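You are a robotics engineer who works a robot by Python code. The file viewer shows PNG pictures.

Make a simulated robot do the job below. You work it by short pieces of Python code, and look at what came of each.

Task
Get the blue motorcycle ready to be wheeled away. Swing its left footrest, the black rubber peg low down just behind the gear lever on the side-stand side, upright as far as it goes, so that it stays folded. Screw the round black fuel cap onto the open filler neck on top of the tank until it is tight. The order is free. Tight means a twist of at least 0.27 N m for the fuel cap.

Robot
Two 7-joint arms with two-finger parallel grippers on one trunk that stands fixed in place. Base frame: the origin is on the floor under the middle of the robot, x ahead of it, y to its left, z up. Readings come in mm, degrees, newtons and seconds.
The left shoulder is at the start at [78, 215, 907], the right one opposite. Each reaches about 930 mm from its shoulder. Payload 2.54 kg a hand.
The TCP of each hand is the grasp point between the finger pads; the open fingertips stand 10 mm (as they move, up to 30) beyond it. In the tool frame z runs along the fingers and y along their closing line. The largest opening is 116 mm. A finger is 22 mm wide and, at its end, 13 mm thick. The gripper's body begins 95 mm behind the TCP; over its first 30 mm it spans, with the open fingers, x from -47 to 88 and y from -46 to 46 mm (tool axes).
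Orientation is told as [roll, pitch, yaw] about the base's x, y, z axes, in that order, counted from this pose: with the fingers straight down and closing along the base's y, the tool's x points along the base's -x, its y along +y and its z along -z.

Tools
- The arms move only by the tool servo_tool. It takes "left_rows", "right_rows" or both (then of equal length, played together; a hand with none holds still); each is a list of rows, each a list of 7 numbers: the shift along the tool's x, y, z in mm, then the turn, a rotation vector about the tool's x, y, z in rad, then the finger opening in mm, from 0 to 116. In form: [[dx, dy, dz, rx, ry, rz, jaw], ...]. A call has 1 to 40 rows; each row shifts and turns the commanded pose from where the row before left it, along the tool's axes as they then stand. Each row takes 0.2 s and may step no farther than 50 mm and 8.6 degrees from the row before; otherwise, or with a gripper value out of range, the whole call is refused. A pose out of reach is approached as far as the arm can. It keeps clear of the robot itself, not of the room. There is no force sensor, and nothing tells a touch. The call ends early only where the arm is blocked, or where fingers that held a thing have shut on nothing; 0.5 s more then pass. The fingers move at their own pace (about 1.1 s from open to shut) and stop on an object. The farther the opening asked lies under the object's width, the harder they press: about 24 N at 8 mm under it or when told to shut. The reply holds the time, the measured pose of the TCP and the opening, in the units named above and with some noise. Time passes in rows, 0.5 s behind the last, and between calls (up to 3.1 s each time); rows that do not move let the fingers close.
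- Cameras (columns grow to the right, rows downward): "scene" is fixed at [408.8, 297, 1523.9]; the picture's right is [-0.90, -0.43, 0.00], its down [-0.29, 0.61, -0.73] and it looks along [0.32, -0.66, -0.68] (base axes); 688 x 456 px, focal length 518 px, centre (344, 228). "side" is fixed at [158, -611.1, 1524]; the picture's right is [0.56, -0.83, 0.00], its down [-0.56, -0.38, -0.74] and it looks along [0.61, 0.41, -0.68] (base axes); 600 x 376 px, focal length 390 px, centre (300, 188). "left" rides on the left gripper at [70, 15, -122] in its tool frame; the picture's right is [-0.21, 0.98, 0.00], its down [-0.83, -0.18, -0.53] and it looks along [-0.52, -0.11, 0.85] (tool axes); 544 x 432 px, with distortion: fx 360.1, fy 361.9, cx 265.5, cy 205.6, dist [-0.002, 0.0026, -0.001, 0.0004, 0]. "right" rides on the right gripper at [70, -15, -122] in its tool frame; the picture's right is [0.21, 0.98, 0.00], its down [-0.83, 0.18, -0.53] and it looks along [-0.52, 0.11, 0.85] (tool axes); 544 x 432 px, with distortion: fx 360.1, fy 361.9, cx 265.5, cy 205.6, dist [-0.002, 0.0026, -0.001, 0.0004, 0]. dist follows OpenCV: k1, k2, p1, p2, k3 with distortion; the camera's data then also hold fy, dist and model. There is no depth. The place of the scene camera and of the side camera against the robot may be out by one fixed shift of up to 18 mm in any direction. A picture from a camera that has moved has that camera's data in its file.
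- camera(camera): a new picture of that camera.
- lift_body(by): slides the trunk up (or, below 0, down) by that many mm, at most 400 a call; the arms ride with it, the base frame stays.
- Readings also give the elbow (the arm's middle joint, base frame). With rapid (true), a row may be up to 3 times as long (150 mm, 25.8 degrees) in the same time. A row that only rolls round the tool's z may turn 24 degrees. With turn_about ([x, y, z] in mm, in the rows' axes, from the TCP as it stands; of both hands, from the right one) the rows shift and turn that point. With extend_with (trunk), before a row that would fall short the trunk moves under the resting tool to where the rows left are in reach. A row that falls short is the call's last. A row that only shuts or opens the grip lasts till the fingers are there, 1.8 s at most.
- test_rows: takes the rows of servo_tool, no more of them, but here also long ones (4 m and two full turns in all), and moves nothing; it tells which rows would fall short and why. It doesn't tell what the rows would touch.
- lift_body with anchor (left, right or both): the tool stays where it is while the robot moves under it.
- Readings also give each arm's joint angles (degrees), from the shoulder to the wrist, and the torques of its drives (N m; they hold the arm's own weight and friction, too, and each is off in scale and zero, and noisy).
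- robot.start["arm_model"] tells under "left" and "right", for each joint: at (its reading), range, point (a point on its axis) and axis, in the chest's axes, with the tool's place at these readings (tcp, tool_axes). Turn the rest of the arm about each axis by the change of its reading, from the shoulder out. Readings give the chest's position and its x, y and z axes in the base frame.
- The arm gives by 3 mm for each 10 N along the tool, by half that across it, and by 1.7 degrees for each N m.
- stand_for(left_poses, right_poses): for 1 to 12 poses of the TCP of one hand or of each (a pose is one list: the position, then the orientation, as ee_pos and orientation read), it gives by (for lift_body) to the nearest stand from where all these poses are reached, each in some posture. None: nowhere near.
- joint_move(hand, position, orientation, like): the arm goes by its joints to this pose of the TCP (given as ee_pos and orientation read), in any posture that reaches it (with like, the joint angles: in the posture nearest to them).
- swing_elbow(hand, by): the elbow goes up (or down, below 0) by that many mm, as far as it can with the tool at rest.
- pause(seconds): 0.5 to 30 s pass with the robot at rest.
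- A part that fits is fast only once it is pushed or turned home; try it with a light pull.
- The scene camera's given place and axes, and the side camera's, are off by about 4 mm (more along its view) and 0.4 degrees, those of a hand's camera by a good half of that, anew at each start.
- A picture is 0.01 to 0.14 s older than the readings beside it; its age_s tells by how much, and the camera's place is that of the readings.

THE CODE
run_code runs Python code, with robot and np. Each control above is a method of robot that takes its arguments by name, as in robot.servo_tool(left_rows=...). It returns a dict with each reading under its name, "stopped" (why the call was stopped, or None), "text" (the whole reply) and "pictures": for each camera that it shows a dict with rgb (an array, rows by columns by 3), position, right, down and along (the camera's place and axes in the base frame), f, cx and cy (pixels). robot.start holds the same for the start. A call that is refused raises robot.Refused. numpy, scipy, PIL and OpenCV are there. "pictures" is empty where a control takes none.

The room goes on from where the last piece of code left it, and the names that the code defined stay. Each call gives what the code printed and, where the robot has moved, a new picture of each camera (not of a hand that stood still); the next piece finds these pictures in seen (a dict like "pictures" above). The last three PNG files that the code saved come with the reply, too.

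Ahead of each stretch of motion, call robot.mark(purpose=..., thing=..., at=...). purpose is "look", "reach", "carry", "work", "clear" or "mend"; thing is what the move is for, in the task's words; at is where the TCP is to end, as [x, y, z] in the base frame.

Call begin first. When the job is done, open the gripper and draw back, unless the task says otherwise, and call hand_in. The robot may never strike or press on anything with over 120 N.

Request:
begin()

```text
The code runs in /workdir/runs/start0.
t: 0.0
left_ee_pos: [407.0, 1.7, 1156.2]
left_orientation: [-0.2, 0.1, 0.1]
left_finger_gap: 116.1
left_joint angles: [158.6, 5.5, -116.0, 57.9, -23.9, 115.2, -128.6]
left_joint torques: [8.88, 5.93, 2.7, -6.35, 0.02, -0.01, -0.07]
left_elbow: [215.5, 231.8, 1230.2]
right_ee_pos: [294.6, -281.6, 1072.9]
right_orientation: [0.0, 0.0, 0.1]
right_finger_gap: 116.1
right_joint angles: [7.8, 131.3, 40.8, 103.1, -31.6, 115.2, -139.3]
right_joint torques: [5.13, 8.09, 3.93, -6.17, -0.04, -0.03, 0.02]
right_elbow: [60.2, -469.2, 1148.8]
trunk travel left (down, up): [-143.0, 146.0]
chest position: [48.8, 0.0, 906.5]
chest axes: [[1.0, 0.0002, 0.0], [-0.0002, 1.0, 0.0], [0.0, 0.0, 1.0]]
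at 0 s; pictures: scene, right, left, side
```

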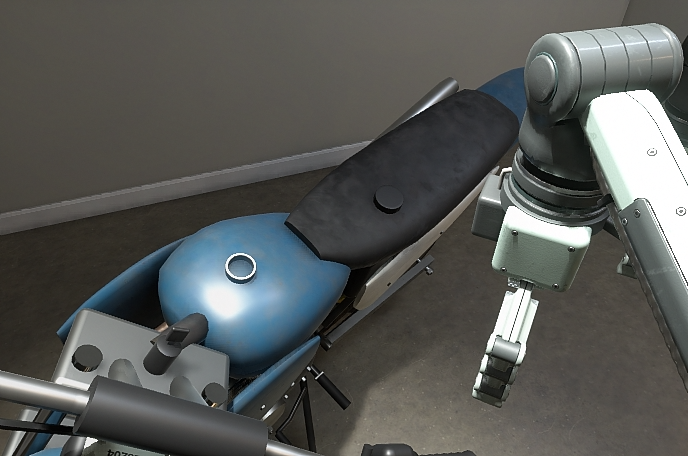

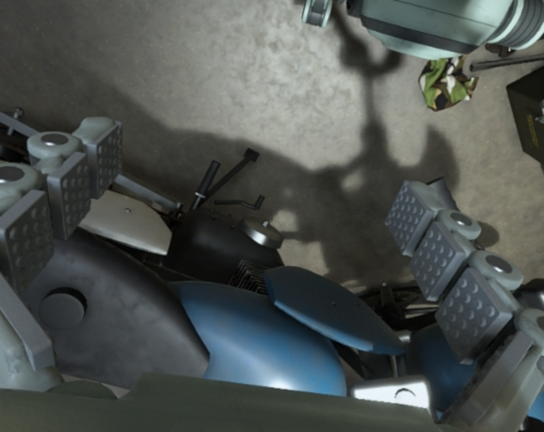

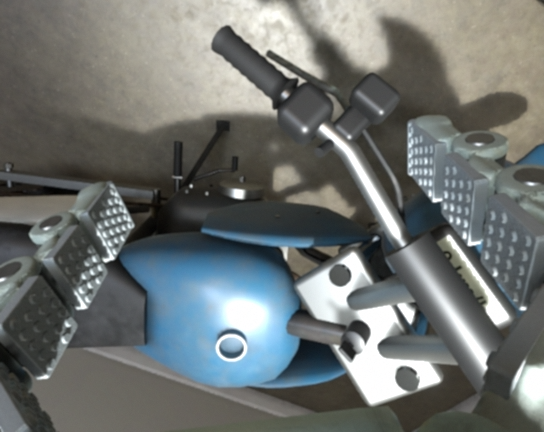

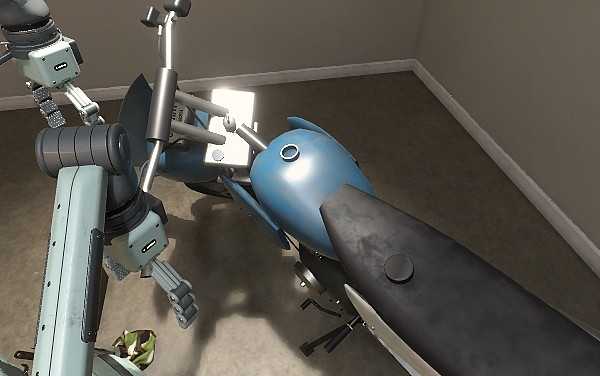

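```python
import numpy as np, cv2, json
from PIL import Image
S=robot.start
print(S.keys())
for k,v in S['pictures'].items():
    print(k,{a:b for a,b in v.items() if a!='rgb'})
print(S['arm_model'])
def save(p,name,box=None,sc=3,gam=1.0):
    im=p['rgb']
    if box is None: box=(0,0,im.shape[1],im.shape[0])
    x0,y0,x1,y1=box
    c=im[y0:y1,x0:x1]
    c=(255*(c/255.)**gam).astype(np.uint8)
    c=cv2.resize(c,None,fx=sc,fy=sc,interpolation=cv2.INTER_CUBIC)
    Image.fromarray(c).save(name)
P0=S['pictures']
save(P0['scene'],'a.png',(200,160,460,440),4,0.7)
save(P0['side'],'b.png',(250,120,450,376),4,0.7)
save(P0['right'],'c.png',(20,120,300,350),4,0.7)
```

```text
dict_keys(['stopped', 'text', 't', 'left_ee_pos', 'left_orientation', 'left_finger_gap', 'left_joint angles', 'left_joint torques', 'left_elbow', 'right_ee_pos', 'right_orientation', 'right_finger_gap', 'right_joint angles', 'right_joint torques', 'right_elbow', 'trunk travel left (down, up)', 'chest position', 'chest axes', 'pictures', 'arm_model'])
scene {'position': array([ 408.8,  297. , 1523.9]), 'right': array([-0.902 , -0.4318,  0.    ]), 'down': array([-0.2936,  0.6133, -0.7333]), 'along': array([ 0.3166, -0.6614, -0.6799]), 'f': 518.3, 'cx': 344.0, 'cy': 228.0, 'age_s': 0.125}
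right {'position': array([ 224.5, -296.2, 1193.8]), 'right': array([-2.164e-01,  9.763e-01,  3.000e-04]), 'down': array([0.8263, 0.183 , 0.5327]), 'along': array([ 0.52  ,  0.1155, -0.8464]), 'f': 360.1, 'cx': 265.5, 'cy': 205.6, 'fy': 361.9, 'dist': array([-0.002 ,  0.0026, -0.001 ,  0.0004,  0.    ]), 'model': 'radial', 'age_s': 0.1}
left {'position': array([ 337.7,   16.1, 1277.1]), 'right': array([ 0.2127,  0.9771, -0.0015]), 'down': array([ 0.8261, -0.1789,  0.5343]), 'along': array([ 0.5218, -0.1149, -0.8453]), 'f': 360.1, 'cx': 265.5, 'cy': 205.6, 'fy': 361.9, 'dist': array([-0.002 ,  0.0026, -0.001 ,  0.0004,  0.    ]), 'model': 'radial', 'age_s': 0.127}
side {'position': array([ 158. , -611.1, 1524. ]), 'right': array([ 0.5576, -0.8301,  0.    ]), 'down': array([-0.5612, -0.3769, -0.7369]), 'along': array([ 0.6117,  0.4109, -0.676 ]), 'f': 390.1, 'cx': 300.0, 'cy': 188.0, 'age_s': 0.119}
{'left': {'at': [158.64, 5.54, -116.04, 57.86, -23.87, 115.16, -128.62], 'range': [[-66.0, 170.0], [-23.0, 147.0], [-147.0, 147.0], [2.0, 144.0], [-164.0, 164.0], [-115.0, 115.0], [-172.0, 172.0]], 'point': [[30.0, 150.6, 0.0], [30.0, 215.0, 0.0], [68.1, 225.1, 97.3], [165.7, 230.9, 322.8], [228.7, 165.3, 385.8], [359.5, 2.1, 484.3], [359.5, 2.0, 429.3]], 'axis': [[0.0, -1.0, 0.0], [-0.9313, 0.0, 0.3643], [-0.3626, -0.0966, -0.9269], [0.8213, 0.4369, -0.3668], [-0.5658, 0.7058, -0.4262], [0.7805, 0.6252, -0.0008], [-0.0001, 0.0014, 1.0]], 'slides': [False, False, False, False, False, False, False], 'tcp': [359.6, 1.7, 249.3], 'tool_axes': [[-1.0, -0.0013, -0.0001], [-0.0013, 1.0, -0.0014], [0.0001, -0.0014, -1.0]]}, 'right': {'at': [7.78, 131.29, 40.81, 103.12, -31.57, 115.16, -139.3], 'range': [[-66.0, 170.0], [-23.0, 147.0], [-147.0, 147.0], [2.0, 144.0], [-164.0, 164.0], [-115.0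, 115.0], [-172.0, 172.0]], 'point': [[30.0, -150.6, 0.0], [30.0, -215.0, 0.0], [20.6, -293.9, 68.6], [12.4, -469.4, 240.6], [88.4, -417.8, 302.3], [247.0, -281.3, 400.6], [247.0, -281.2, 345.6]], 'axis': [[0.0, -1.0, 0.0], [-0.9908, 0.0, -0.1353], [-0.0893, -0.7514, 0.6538], [-0.7245, 0.4994, 0.4751], [0.6859, 0.5905, 0.4252], [-0.6529, 0.7574, 0.0013], [-0.0009, 0.001, -1.0]], 'slides': [False, False, False, False, False, False, False], 'tcp': [246.8, -281.0, 165.6], 'tool_axes': [[-1.0, -0.0011, 0.0009], [-0.0011, 1.0, 0.001], [-0.0009, 0.001, -1.0]]}}
at 0 s; pictures: a.png, b.png, c.png
```

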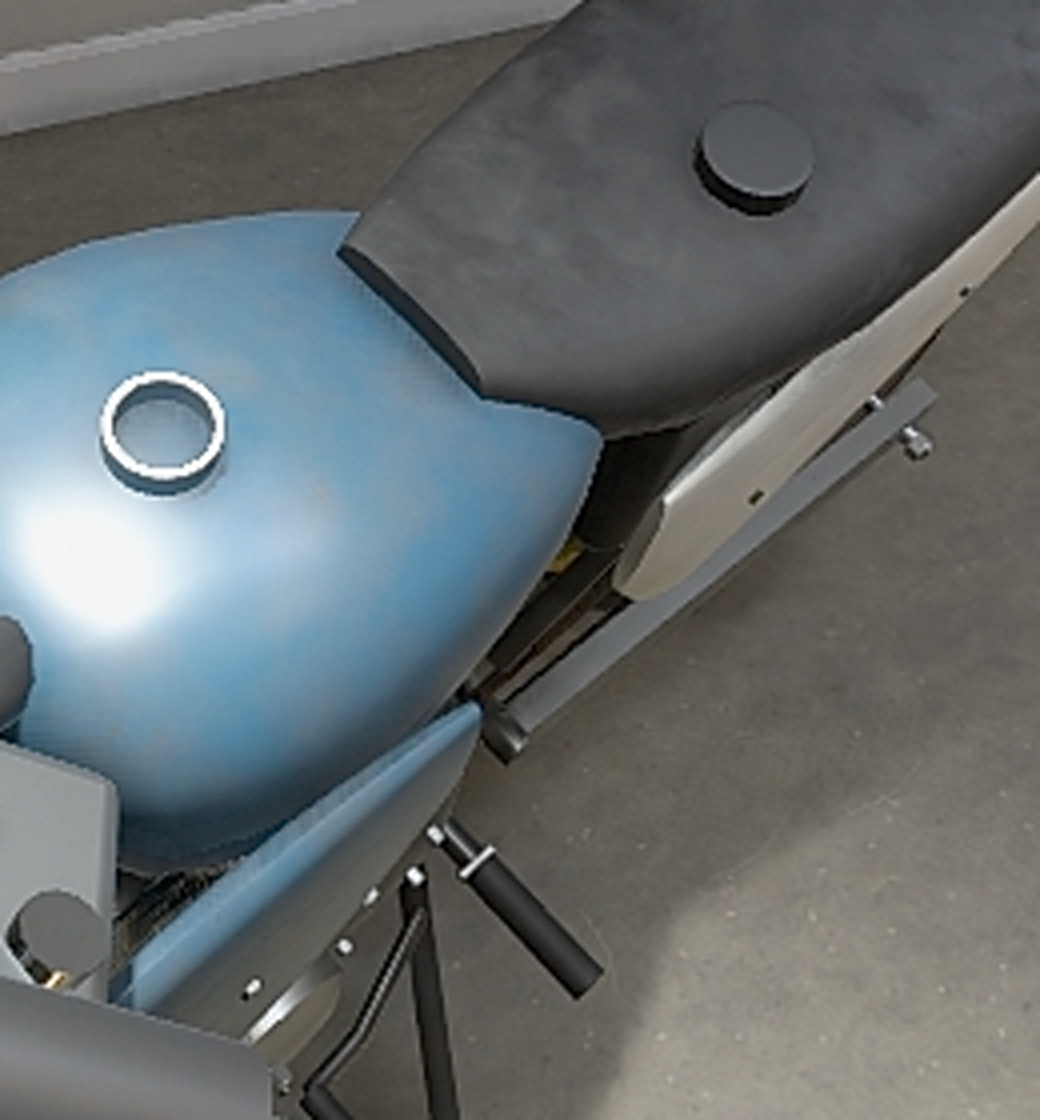

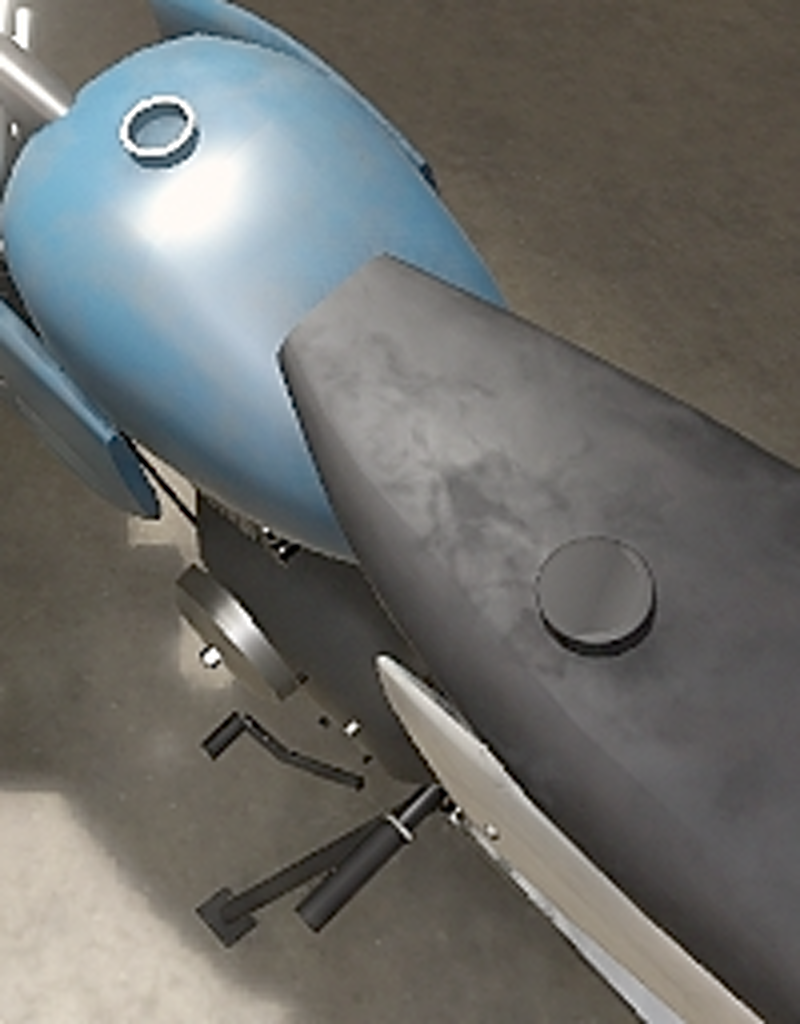

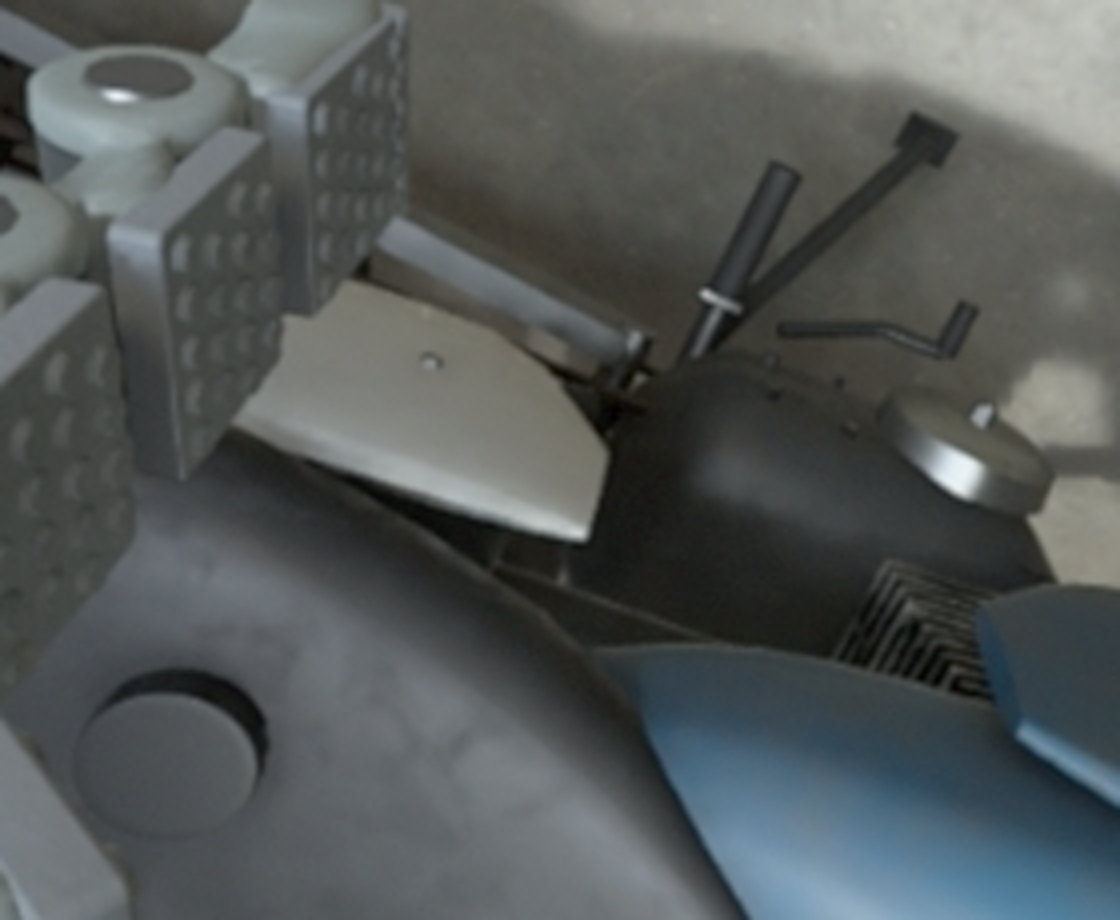

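```python
def avgpic(cam,n=6):
    ps=[robot.camera(camera=cam)['pictures'][cam] for i in range(n)]
    p=dict(ps[-1])
    p['rgb']=np.clip(np.mean([q['rgb'].astype(float) for q in ps],0)+.5,0,255).astype(np.uint8)
    for k in ['position','right','down','along']:
        p[k]=np.mean([q[k] for q in ps],0)
    return p
A={c:avgpic(c) for c in ['scene','side','left','right']}
def KD(p):
    return np.array([[p['f'],0,p['cx']],[0,p.get('fy',p['f']),p['cy']],[0,0,1.]]), np.array(p.get('dist',np.zeros(5)),float)
def ray(p,uv):
    K,D=KD(p)
    x,y=cv2.undistortPoints(np.array([[uv]],float),K,D)[0,0]
    d=p['along']+x*p['right']+y*p['down']
    return np.array(p['position'],float),d/np.linalg.norm(d)
def proj(p,X):
    X=np.atleast_2d(np.array(X,float))
    K,D=KD(p)
    R=np.array([p['right'],p['down'],p['along']])
    c=(X-p['position'])@R.T
    return cv2.projectPoints(c,np.zeros(3),np.zeros(3),K,D)[0][:,0]
def tri(obs):
    M=np.zeros((3,3));b=np.zeros(3)
    for p,uv in obs:
        o,d=ray(p,uv);Q=np.eye(3)-np.outer(d,d);M+=Q;b+=Q@o
    X=np.linalg.solve(M,b)
    return X.round(1),[ (proj(p,X)[0]-uv).round(1) for p,uv in obs]
save(A['left'],'a.png',(140,100,300,230),6,0.7)
save(A['left'],'b.png',(190,305,270,385),10,1)
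print(robot.camera(camera='scene')['text'])
```

```text
taken
at 0 s; pictures: a.png, b.png
```

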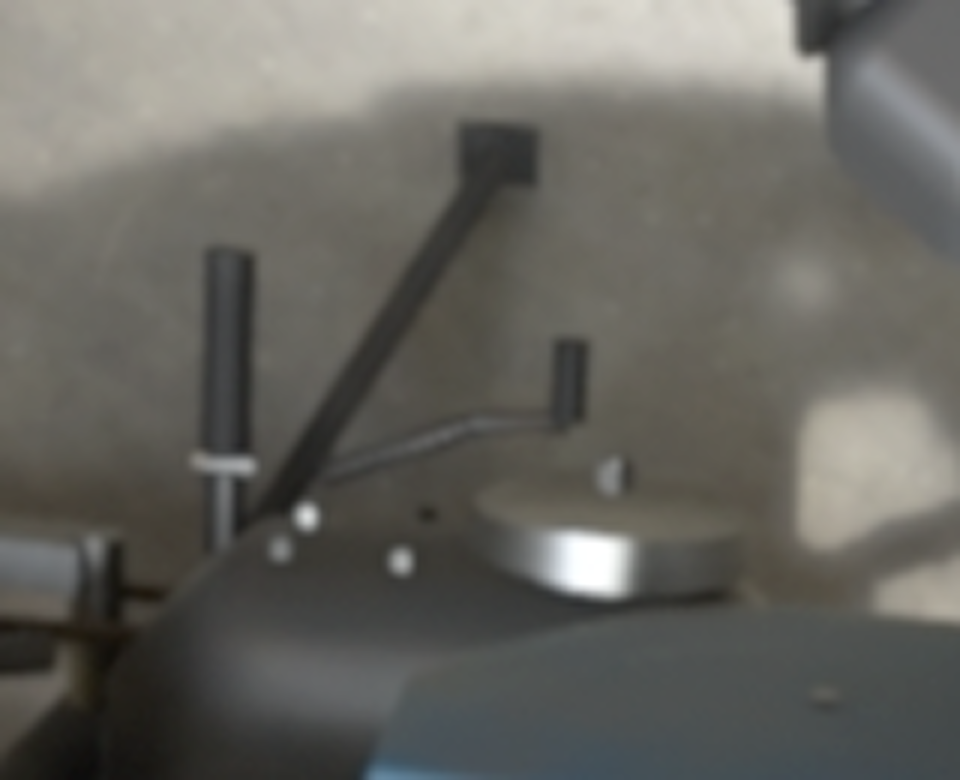

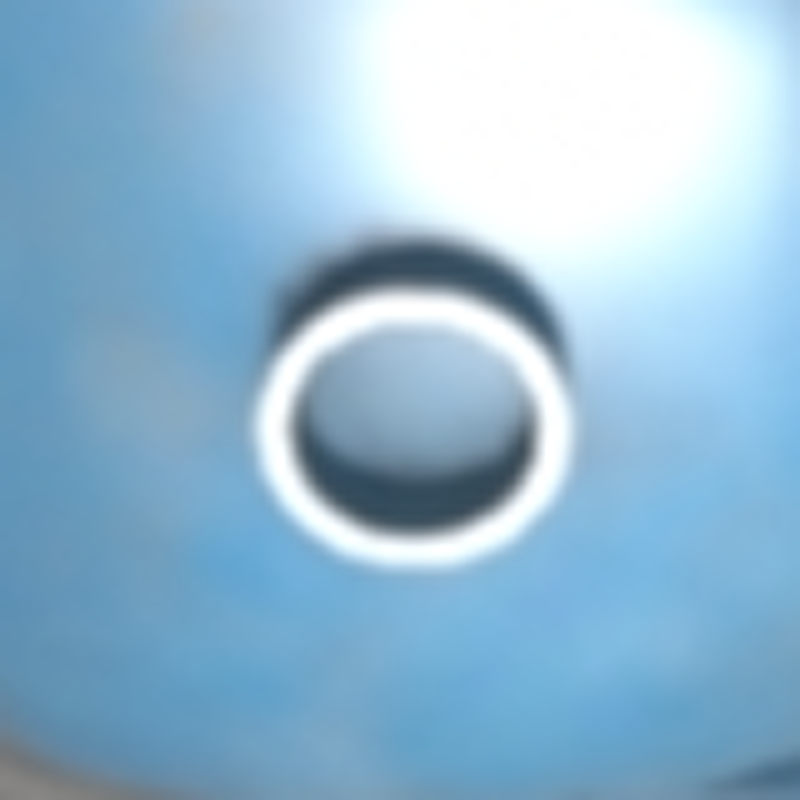

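```python
sc_=lambda U,V:(A['scene'],np.array([200+U/4,160+V/4]))
si_=lambda U,V:(A['side'],np.array([250+U/4,120+V/4]))
r_=lambda U,V:(A['right'],np.array([20+U/4,120+V/4]))
l_=lambda U,V:(A['left'],np.array([140+U/6,100+V/6]))
obs={
'neck':[sc_(163,425),si_(158,128),(A['left'],np.array([190+41.4,305+42.8]))],
'cap':[sc_(756,150),si_(595,590),r_(167,764)],
'pegtip':[sc_(592,985),si_(308,922),r_(785,168),l_(230,250)],
'collar':[sc_(478,862),si_(400,828),r_(720,300),l_(225,463)],
'foot':[si_(226,917),r_(927,140),l_(498,155)],
'geartip':[si_(208,752),r_(968,305),l_(571,340)],
'bolt':[si_(210,657),r_(984,413),l_(612,474)],
'seatcorner':[sc_(485,392),si_(281,350)],
'panel tip':[sc_(668,497),si_(383,657),r_(586,538)],
'pivot':[sc_(513,752),r_(637,340),l_(100,540)],
'shroud tip':[sc_(478,705),si_(120,435),r_(1018,738)],
}
for k,o in obs.items(): print(k,*tri(o))
print(tri([(A['left'],np.array([222,38.])),(A['side'],np.array([145,272.]))]))
save(A['scene'],'a.png',None,2,0.7)
save(A['side'],'b.png',None,2,0.7)
save(A['right'],'c.png',None,2,0.7)
```

```text
neck [ 804.7 -142.6  916.4] [array([-1.3, -1. ]), array([-0.6,  0.1]), array([-0.9, -1. ])]
cap [ 691.1 -503.8  829.5] [array([-1.7, -0.3]), array([-2. ,  0.5]), array([-3.5, -0.3])]
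pegtip [ 707.9 -344.5  211.9] [array([-1.3, -1.6]), array([-2. ,  0.8]), array([-1.6, -0.9]), array([0.9, 0.5])]
collar [ 809.5 -375.5  248.2] [array([-1.1, -1.5]), array([-1.8,  0.6]), array([-1.6, -0.9]), array([0.9, 0.4])]
foot [ 756.6 -234.     6.3] [array([-1.3,  0.2]), array([-1.6, -0.4]), array([0.7, 0.8])]
geartip [ 798.7 -184.4  207.6] [array([-1.2,  0.4]), array([-1.4, -0.3]), array([0.6, 0.9])]
bolt [ 832.1 -164.3  304.8] [array([-1.1,  0.4]), array([-1.5, -0.1]), array([0.7, 0.7])]
seatcorner [ 734.5 -278.5  844.1] [array([-2. , -2.7]), array([-1.6,  1.9])]
panel tip [ 686.5 -388.2  675.7] [array([-2. , -0.5]), array([-2.5,  0.2]), array([-3.3, -0.8])]
pivot [ 795.7 -415.2  338.7] [array([ 0.4, -2. ]), array([ 0.4, -1.3]), array([1.5, 0.2])]
shroud tip [ 691.4 -181.   750.4] [array([-2.5, -1.9]), array([-2.7,  0.5]), array([-2.5, -1.2])]
(array([387. , -48.1, 811.7]), [array([0. , 0.8]), array([-0.3,  0.2])])
at 0 s; pictures: a.png, b.png, c.png
```

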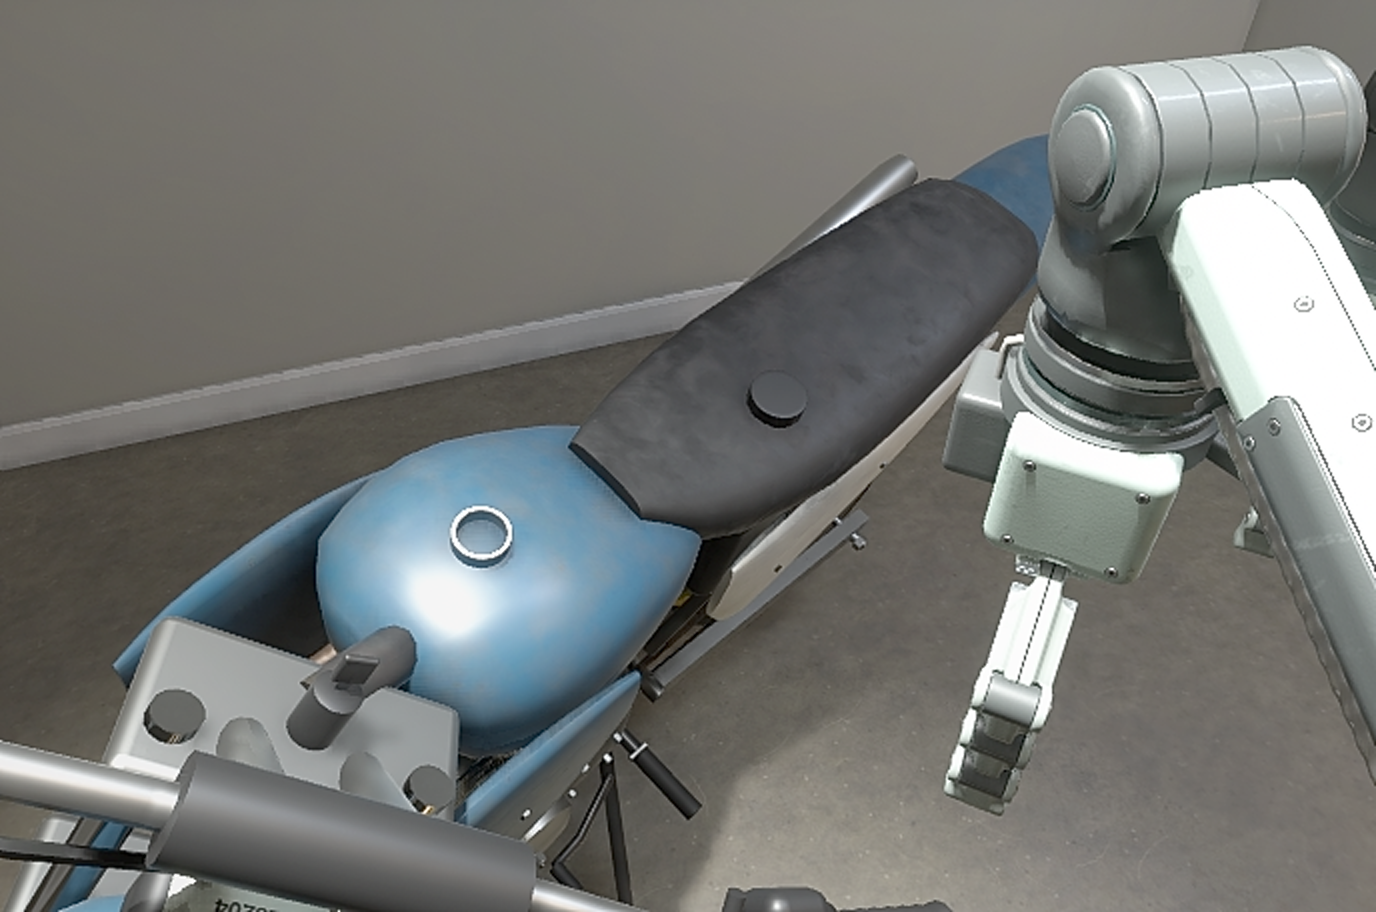

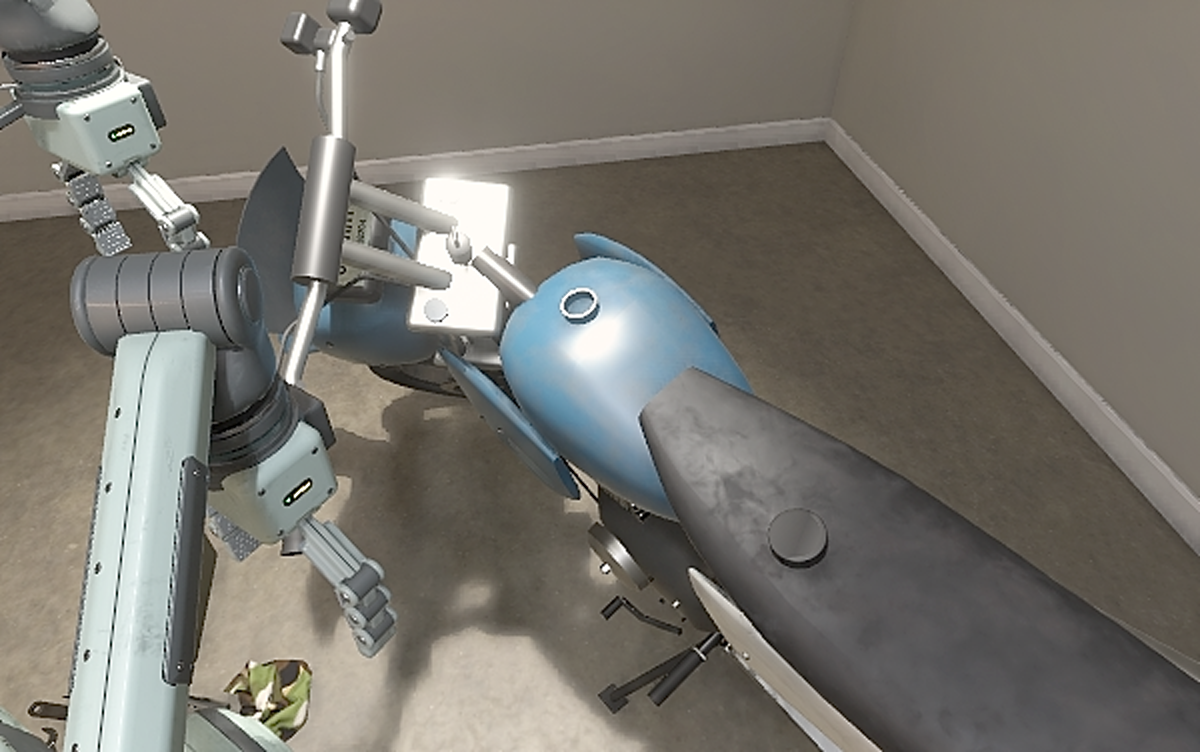

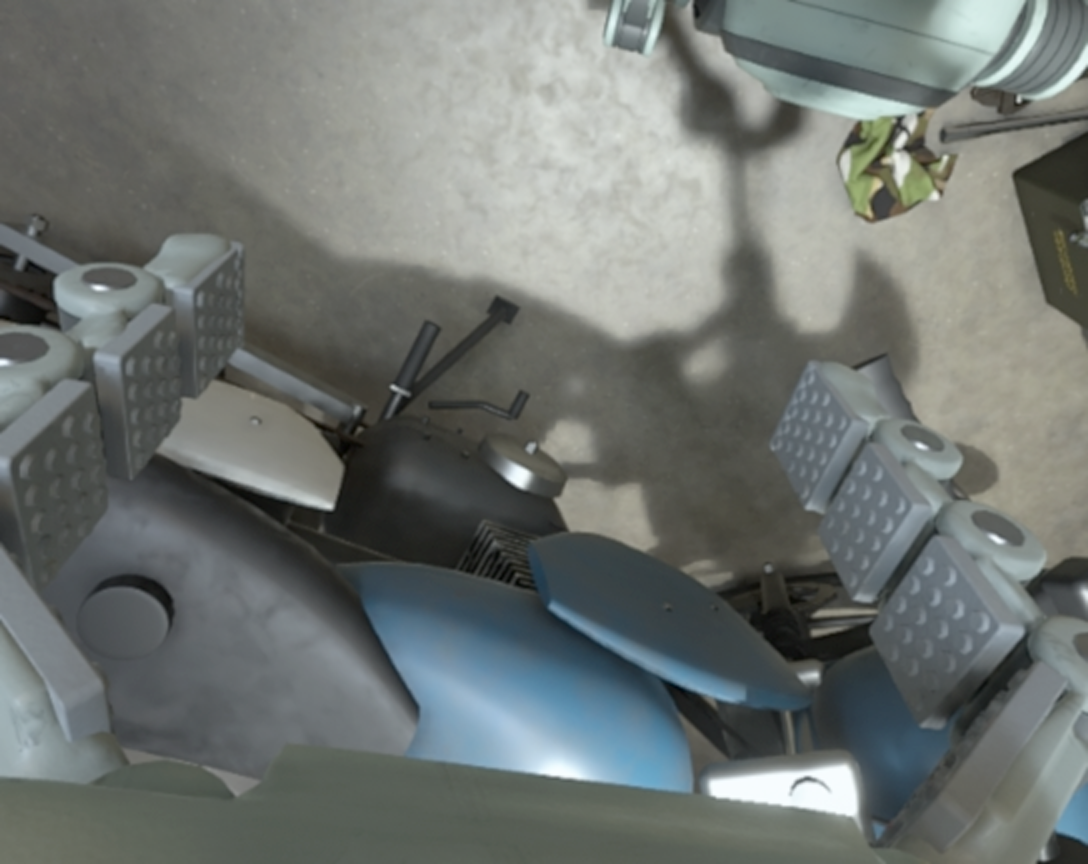

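```python
print(tri([(A['left'],np.array([222,38.])),(A['side'],np.array([145,272.])),(A['right'],np.array([435,180.]))]))
def crop(p,c,h=24,sc=10,gam=1,gain=1):
    x0,y0=int(c[0])-h,int(c[1])-h
    im=p['rgb'][y0:y0+2*h,x0:x0+2*h]
    im=np.clip(255*gain*(im/255.)**gam,0,255).astype(np.uint8)
    return cv2.resize(im,None,fx=sc,fy=sc,interpolation=cv2.INTER_CUBIC)
r1=np.hstack([crop(p,uv) for p,uv in obs['neck']])
r2=np.hstack([crop(p,uv,gain=2) for p,uv in obs['cap']])
Image.fromarray(np.vstack([r1,r2])).save('a.png')
cs=[crop(p,uv,40,8,0.8,1.7) for p,uv in obs['collar']]
Image.fromarray(np.vstack([np.hstack(cs[:2]),np.hstack(cs[2:])])).save('b.png')
```

```text
(array([385.9, -48.2, 807.7]), [array([ 0. , -0.7]), array([-0.2,  1.7]), array([0.3, 3.3])])
at 0 s; pictures: a.png, b.png
```

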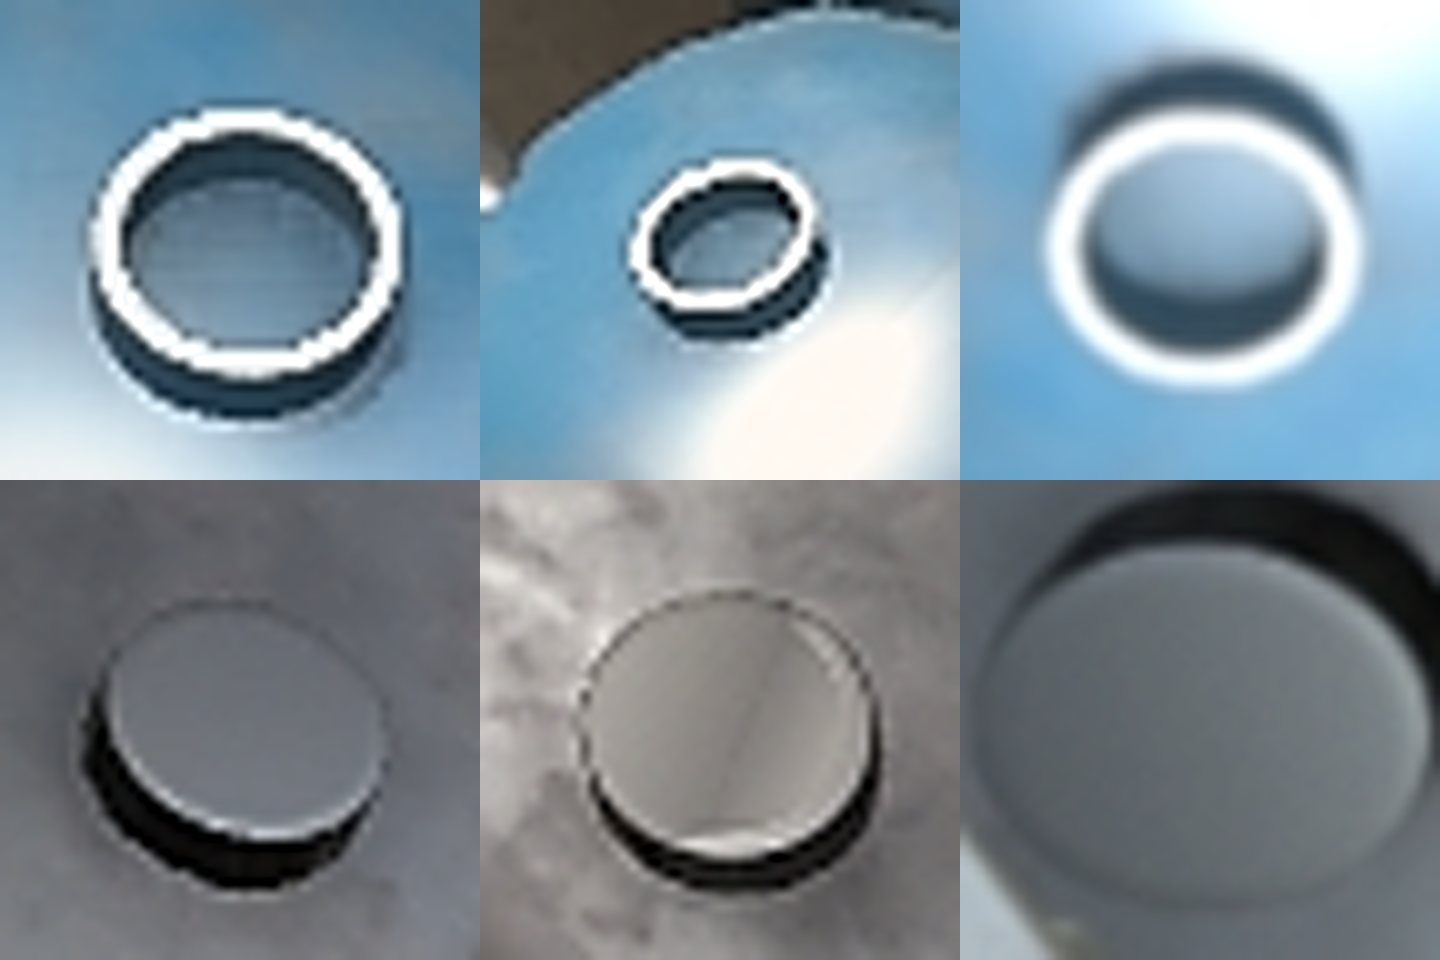

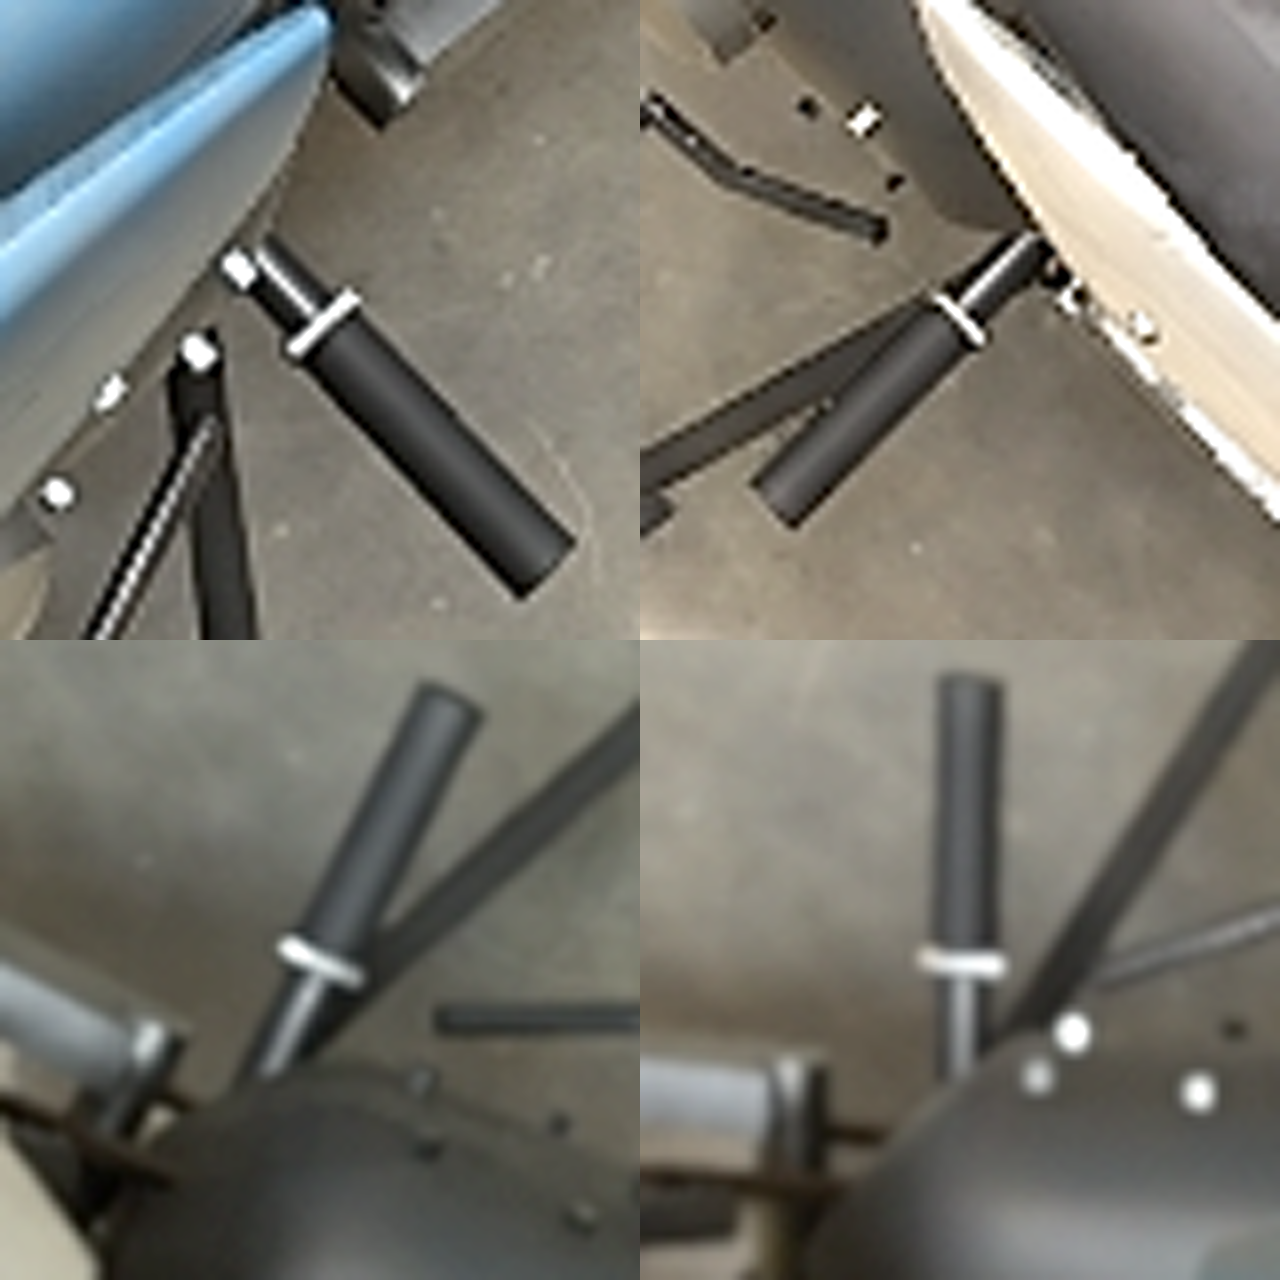

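```python
from scipy.ndimage import map_coordinates
from scipy.optimize import least_squares
from scipy.spatial.transform import Rotation as Rot
def ringpts(p,c,r0,r1,n=48,thr=200):
    g=p['rgb'][...,0].astype(float);out=[]
    for a in np.linspace(0,2*np.pi,n,endpoint=False):
        rs=np.arange(r0,r1,.1)
        v=map_coordinates(g,[c[1]-.5+rs*np.sin(a),c[0]-.5+rs*np.cos(a)],order=1)
        m=v>thr
        if not m.any(): continue
        i=np.argmax(m);j=i
        while j<len(m) and m[j]: j+=1
        if j==len(m) or i==0: continue
        r=rs[i:j].mean();out.append([c[0]+r*np.cos(a),c[1]+r*np.sin(a)])
    return np.array(out)
def nrm(v): return np.array(v,float)/np.linalg.norm(v)
def circ_res(p,pts,C,n,r):
    o=p['position'];res=[]
    for uv in pts:
        o,d=ray(p,uv);X=o+d*((C-o)@n)/(d@n);res.append(np.linalg.norm(X-C)-r)
    return np.array(res)
def fit_or(data,C,r,n0=(-.2,.05)):
    def f(x):
        n=nrm([x[0],x[1],1]);return np.concatenate([circ_res(p,pts+x[3+2*i:5+2*i],C,n,x[2]) for i,(p,pts) in enumerate(data)])
    s=least_squares(f,[*n0,r]+[0]*(2*len(data)),loss='soft_l1',f_scale=.5)
    return nrm([s.x[0],s.x[1],1]).round(3),s.x[2].round(2),s.x[3:].round(2),np.std(s.fun).round(2)
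nd=[(p,ringpts(p,uv,*rr)) for (p,uv),rr in zip(obs['neck'],[(8,18),(4,12),(9,18)])]
print([len(d[1]) for d in nd])
print(fit_or(nd,tri(obs['neck'])[0],24))
for d in nd: print(fit_or([d],tri(obs['neck'])[0],24))
def cp(i,pts):
    p,uv=obs['cap'][i];o=np.array([int(uv[0])-24,int(uv[1])-24])
    return p,o+(np.array(pts,float)-[480*i,480])/10
cd=[cp(0,[(107,690),(120,650),(160,615),(230,600),(300,622),(360,672),(386,745),(360,808),(280,842),(200,825),(135,770)]),
    cp(1,[(580,725),(600,660),(660,608),(735,593),(810,618),(858,670),(871,730),(840,815),(740,860),(660,842),(600,785)]),
    cp(2,[(975,730),(1000,650),(1070,575),(1180,540),(1300,570),(1390,640),(1430,730),(1400,820),(1320,885),(1220,908),(1100,885),(1010,810)])]
print(fit_or(cd,tri(obs['cap'])[0],30))
for d in cd: print(fit_or([d],tri(obs['cap'])[0],30))
```

```text
[48, 48, 48]
(array([-0.288,  0.087,  0.954]), np.float64(22.24), array([-1.5 , -0.73, -0.43,  0.84, -0.96, -1.48]), np.float64(0.28))
(array([-0.309,  0.079,  0.948]), np.float64(22.3), array([-1.52, -0.73]), np.float64(0.2))
(array([-0.298,  0.106,  0.949]), np.float64(22.39), array([-0.42,  0.84]), np.float64(0.32))
(array([-0.271,  0.076,  0.96 ]), np.float64(22.31), array([-0.96, -1.5 ]), np.float64(0.1))
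(array([-0.298,  0.127,  0.946]), np.float64(30.46), array([-2.44,  0.32, -1.84,  0.66, -3.29, -1.06]), np.float64(0.49))
(array([-0.318,  0.141,  0.937]), np.float64(30.5), array([-2.45,  0.28]), np.float64(0.18))
(array([-0.322,  0.098,  0.942]), np.float64(30.39), array([-1.88,  0.61]), np.float64(0.24))
(array([-0.291,  0.1  ,  0.952]), np.float64(30.17), array([-3.19, -1.23]), np.float64(0.41))
at 0 s; pictures: none, as the robot has not moved
```

```python
np.set_printoptions(suppress=True,precision=3,linewidth=160)
R0=np.diag([-1.,1,-1])
def o2R(o): return Rot.from_euler('xyz',o,degrees=True).as_matrix()@R0
def R2o(R): return Rot.from_matrix(R@R0).as_euler('xyz',degrees=True)
def frame(z,y):
    z=nrm(z);y=nrm(np.array(y)-z*(z@np.array(y)));return np.column_stack([np.cross(y,z),y,z])
def Rz(d): return Rot.from_euler('z',d,degrees=True).as_matrix()
AM=S['arm_model']['right']
def fk(q,chest):
    R=np.eye(3);t=np.zeros(3);pts=[];axs=[]
    for i in range(7):
        p=np.array(AM['point'][i]);a=nrm(AM['axis'][i])
        pts.append(R@p+t+chest);axs.append(R@a)
        Ri=Rot.from_rotvec(a*np.radians(q[i]-AM['at'][i])).as_matrix()
        t=R@(p-Ri@p)+t;R=R@Ri
    return R@np.array(AM['tcp'])+t+chest,R@np.array(AM['tool_axes']).T,np.array(pts),np.array(axs)
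rng=np.array(AM['range'])
def ik(p,R,chest,q0,w=.02):
    q0=np.clip(q0,rng[:,0]+.01,rng[:,1]-.01)
    def f(q):
        a,b,_,_=fk(q,chest);return np.r_[a-p,300*Rot.from_matrix(b@R.T).as_rotvec(),w*(q-q0)]
    s=least_squares(f,q0,bounds=(rng[:,0],rng[:,1]));return s.x,np.linalg.norm(s.fun[:6])
N=np.array([804.7,-142.6,916.4]);nN=nrm([-0.29,0.087,0.953])
C=np.array([691.1,-503.8,829.5]);nC=nrm([-0.30,0.11,0.947])
fw=nrm([.29,.957,0])
q0=np.array(S['right_joint angles']);ch=np.array(S['chest position'])
for up in [80,110,140]:
  for yaw in [0,-40,-80]:
    Rc=frame(-nC,[0,1,0])@Rz(yaw);Rn=frame(-nN,[0,1,0])@Rz(yaw)
    q,e=ik(C+12*nC,Rc,ch+[0,0,up],q0);q2,e2=ik(N+16*nN,Rn,ch+[0,0,up],q)
    print(up,yaw,q.round(),round(e,1),q2.round(),round(e2,1),fk(q2,ch+[0,0,up])[2][3])
print(robot.stand_for(right_poses=[[*(C+12*nC),*R2o(Rc)],[*(N+16*nN),*R2o(Rn)],[*(N+70*nN),*R2o(Rn)]])['text'])
print('switch pod',tri([(A['left'],np.array([305,112.])),(A['scene'],np.array([390,456.]))]))
print('bar pad left end',tri([(A['left'],np.array([408,246.])),(A['scene'],np.array([266,447.])),(A['side'],np.array([157,140.]))]))
print('key',tri([(A['left'],np.array([348,342.])),(A['scene'],np.array([178,333.])),(A['side'],np.array([228,118.]))]))
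save(A['right'],'a.png',(0,100,160,300),5,0.8)
save(A['right'],'b.png',(370,160,544,380),5,0.8)
```

```text
80 0 [ -61.  126.   54.   65.  -78.   69. -172.] 0.1 [ -66.  147.   75.   74.  -86.   73. -140.] 96.7 [ 358.7   -389.477 1105.375]
80 -40 [ -40.  135.   16.   92.  -90.   43. -172.] 105.0 [ -66.  147.   75.   77.  -89.   73. -172.] 100.9 [ 358.692 -389.47  1105.403]
80 -80 [ -47.  147.  -15.   65. -164.  -43. -128.] 93.2 [ -43.  147.   18.   92. -164.  -11. -122.] 249.2 [ 294.193 -400.483 1191.731]
110 0 [ -60.  128.   44.   66.  -73.   63. -172.] 0.1 [ -66.  147.   71.   75.  -85.   69. -139.] 95.3 [ 359.025 -389.81  1134.114]
110 -40 [ -43.  136.   14.   91.  -90.   39. -172.] 97.6 [ -66.  147.   71.   78.  -88.   69. -172.] 98.4 [ 359.015 -389.797 1134.158]
110 -80 [ -48.  147.  -14.   68. -164.  -38. -128.] 86.0 [ -46.  147.   19.   93. -164.   -8. -123.] 242.3 [ 304.204 -400.241 1210.914]
140 0 [ -60.  129.   39.   67.  -70.   57. -172.] 0.0 [ -66.  147.   67.   76.  -84.   66. -138.] 95.6 [ 359.293 -390.21  1162.872]
140 -40 [ -46.  137.   13.   90.  -90.   35. -172.] 90.6 [ -66.  147.   67.   79.  -87.   66. -172.] 97.7 [ 359.283 -390.192 1162.923]
140 -80 [ -51.  147.  -13.   69. -164.  -35. -129.] 78.9 [ -49.  147.   20.   93. -164.   -5. -124.] 235.7 [ 314.343 -399.955 1228.789]
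by: None
switch pod (array([472. ,  29.1, 892.9]), [array([-1.2,  4.6]), array([2.6, 3.6])])
bar pad left end (array([600.2, 108.4, 974.8]), [array([-4.4, -3.7]), array([-6.6, -4.9]), array([-2.9,  0.3])])
key (array([774.7,  32.7, 966.6]), [array([-1.7,  5.7]), array([-1.2,  2.7]), array([-1. ,  1.8])])
at 0 s; pictures: scene, side, a.png, b.png
```

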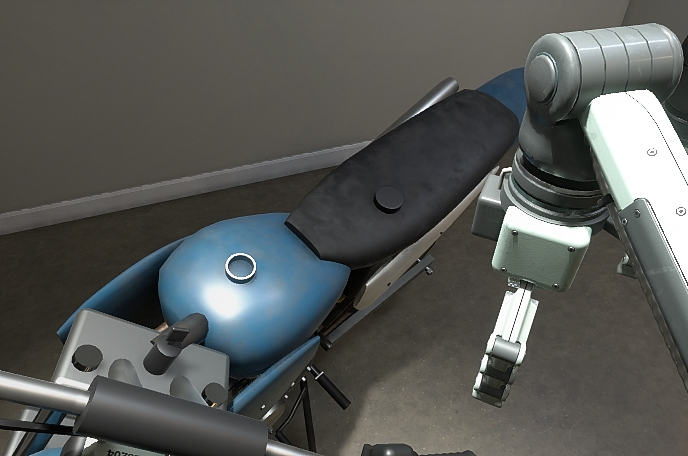

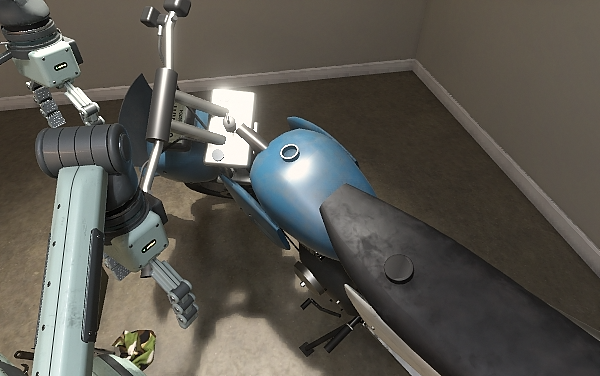

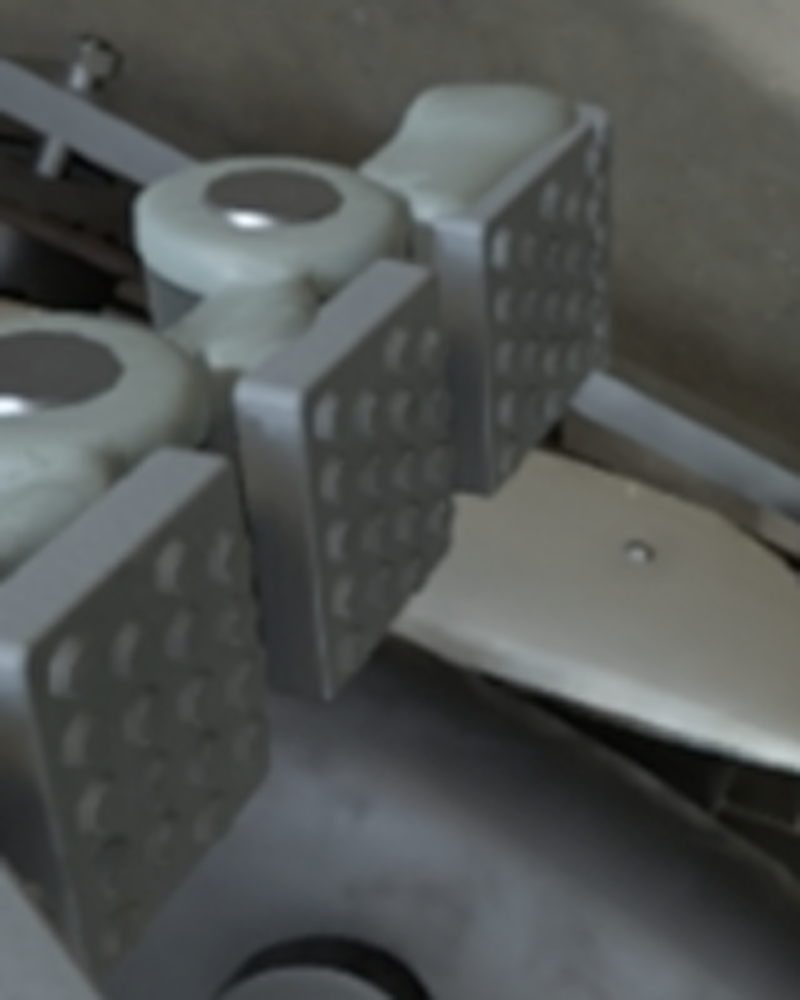

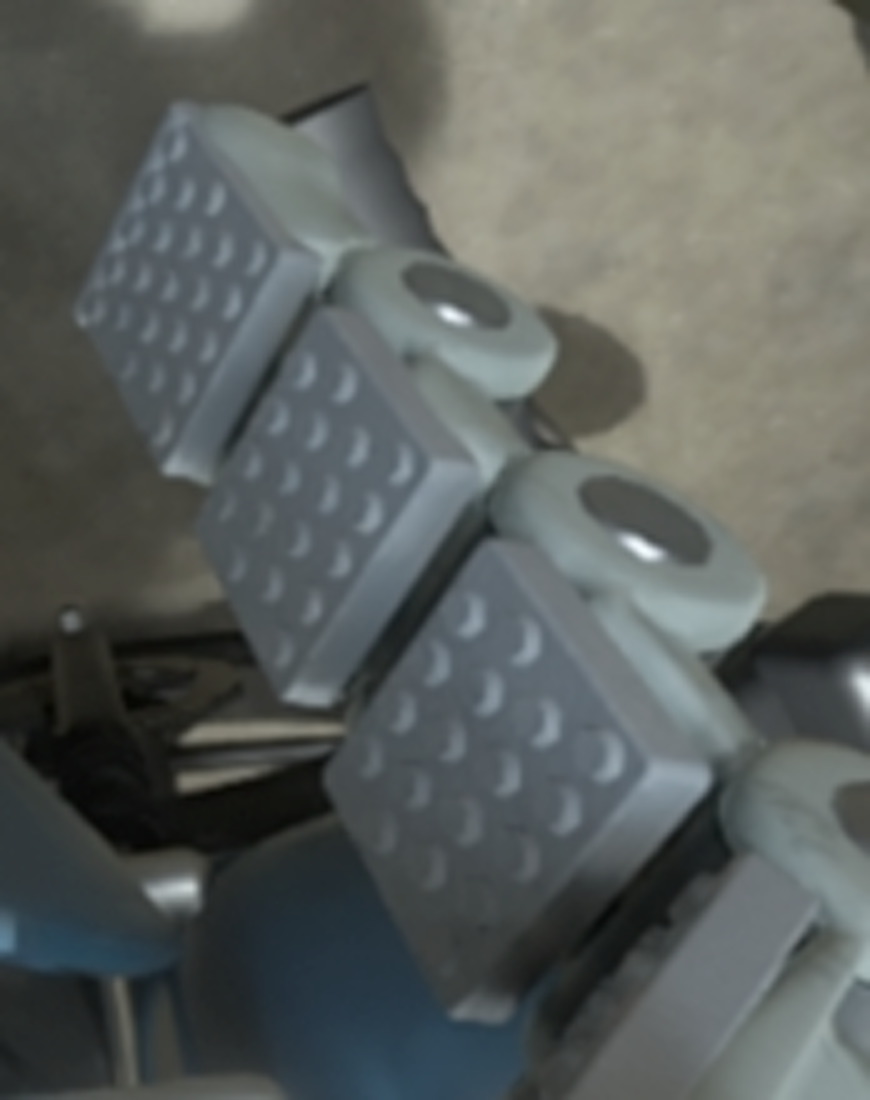

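```python
rs=np.random.default_rng(0)
for up in [100,125,145]:
    for h in [15,25,40,55]:
        w=N+(h+235)*nN;print(up,h,np.linalg.norm(w-(ch+[30,-215,up])).round(),end=' | ')
    print()
q=q0.copy();q[3]=2;_,_,pts,_=fk(q,ch);print('max',np.linalg.norm(pts[5]-pts[1]))
Rn=frame(-nN,[0,1,0])
for h in [20,35,50,70]:
    print(h,robot.stand_for(right_poses=[[*(N+h*nN),*R2o(Rn)]])['text'])
sol=[]
for i in range(40):
    q,e=ik(N+25*nN,Rn,ch+[0,0,140],rs.uniform(rng[:,0],rng[:,1]),w=.002)
    if e<1: sol.append(q)
for q in sorted(sol,key=lambda q:q[2]): print(q.round(),fk(q,ch+[0,0,140])[2][3].round())
```

```text
100 15 677.0 | 100 25 676.0 | 100 40 676.0 | 100 55 675.0 | 
125 15 672.0 | 125 25 671.0 | 125 40 670.0 | 125 55 669.0 | 
145 15 668.0 | 145 25 667.0 | 145 40 666.0 | 145 55 664.0 | 
max 690.6457232824478
20 by: None
35 by: None
50 by: None
70 by: None
[ 113.    4. -137.   36.  129.  -72.   23.] [ 406. -226. 1172.]
[ 110.    7. -121.   37.  -68.   77. -154.] [ 411. -242. 1154.]
[ 103.   10. -100.   36.   92.  -83.   27.] [ 419. -253. 1124.]
[ 102.   10.  -95.   37.  -92.   85. -153.] [ 420. -255. 1117.]
[  99.   10.  -87.   37. -100.   87. -153.] [ 422. -255. 1104.]
[ 97.  10. -81.  36.  74. -89.  27.] [ 424. -254. 1094.]
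[  95.    9.  -72.   37. -114.   92. -154.] [ 426. -251. 1081.]
[ 89.   6. -50.  36.  44. -98.  22.] [ 429. -234. 1051.]
[ 88.   5. -47.  36.  41. -98.  21.] [ 429. -231. 1048.]
[  86.    3.  -38.   36.   32. -100.   18.] [ 429. -220. 1038.]
[  86.    3.  -38.   36.   32. -100.   18.] [ 429. -220. 1038.]
[  83.   -3.  -19.   36.   11. -102.   12.] [ 428. -192. 1023.]
[  82.   -5.  -11.   36.    3. -103.   10.] [ 427. -180. 1020.]
[ 111.  -23.  126.   36. -126.  -73.   -6.] [ 390.  -93. 1152.]
[ 115.  -19.  147.   36. -147.  -68.   -1.] [ 389. -114. 1175.]
at 0 s; pictures: scene, side
```

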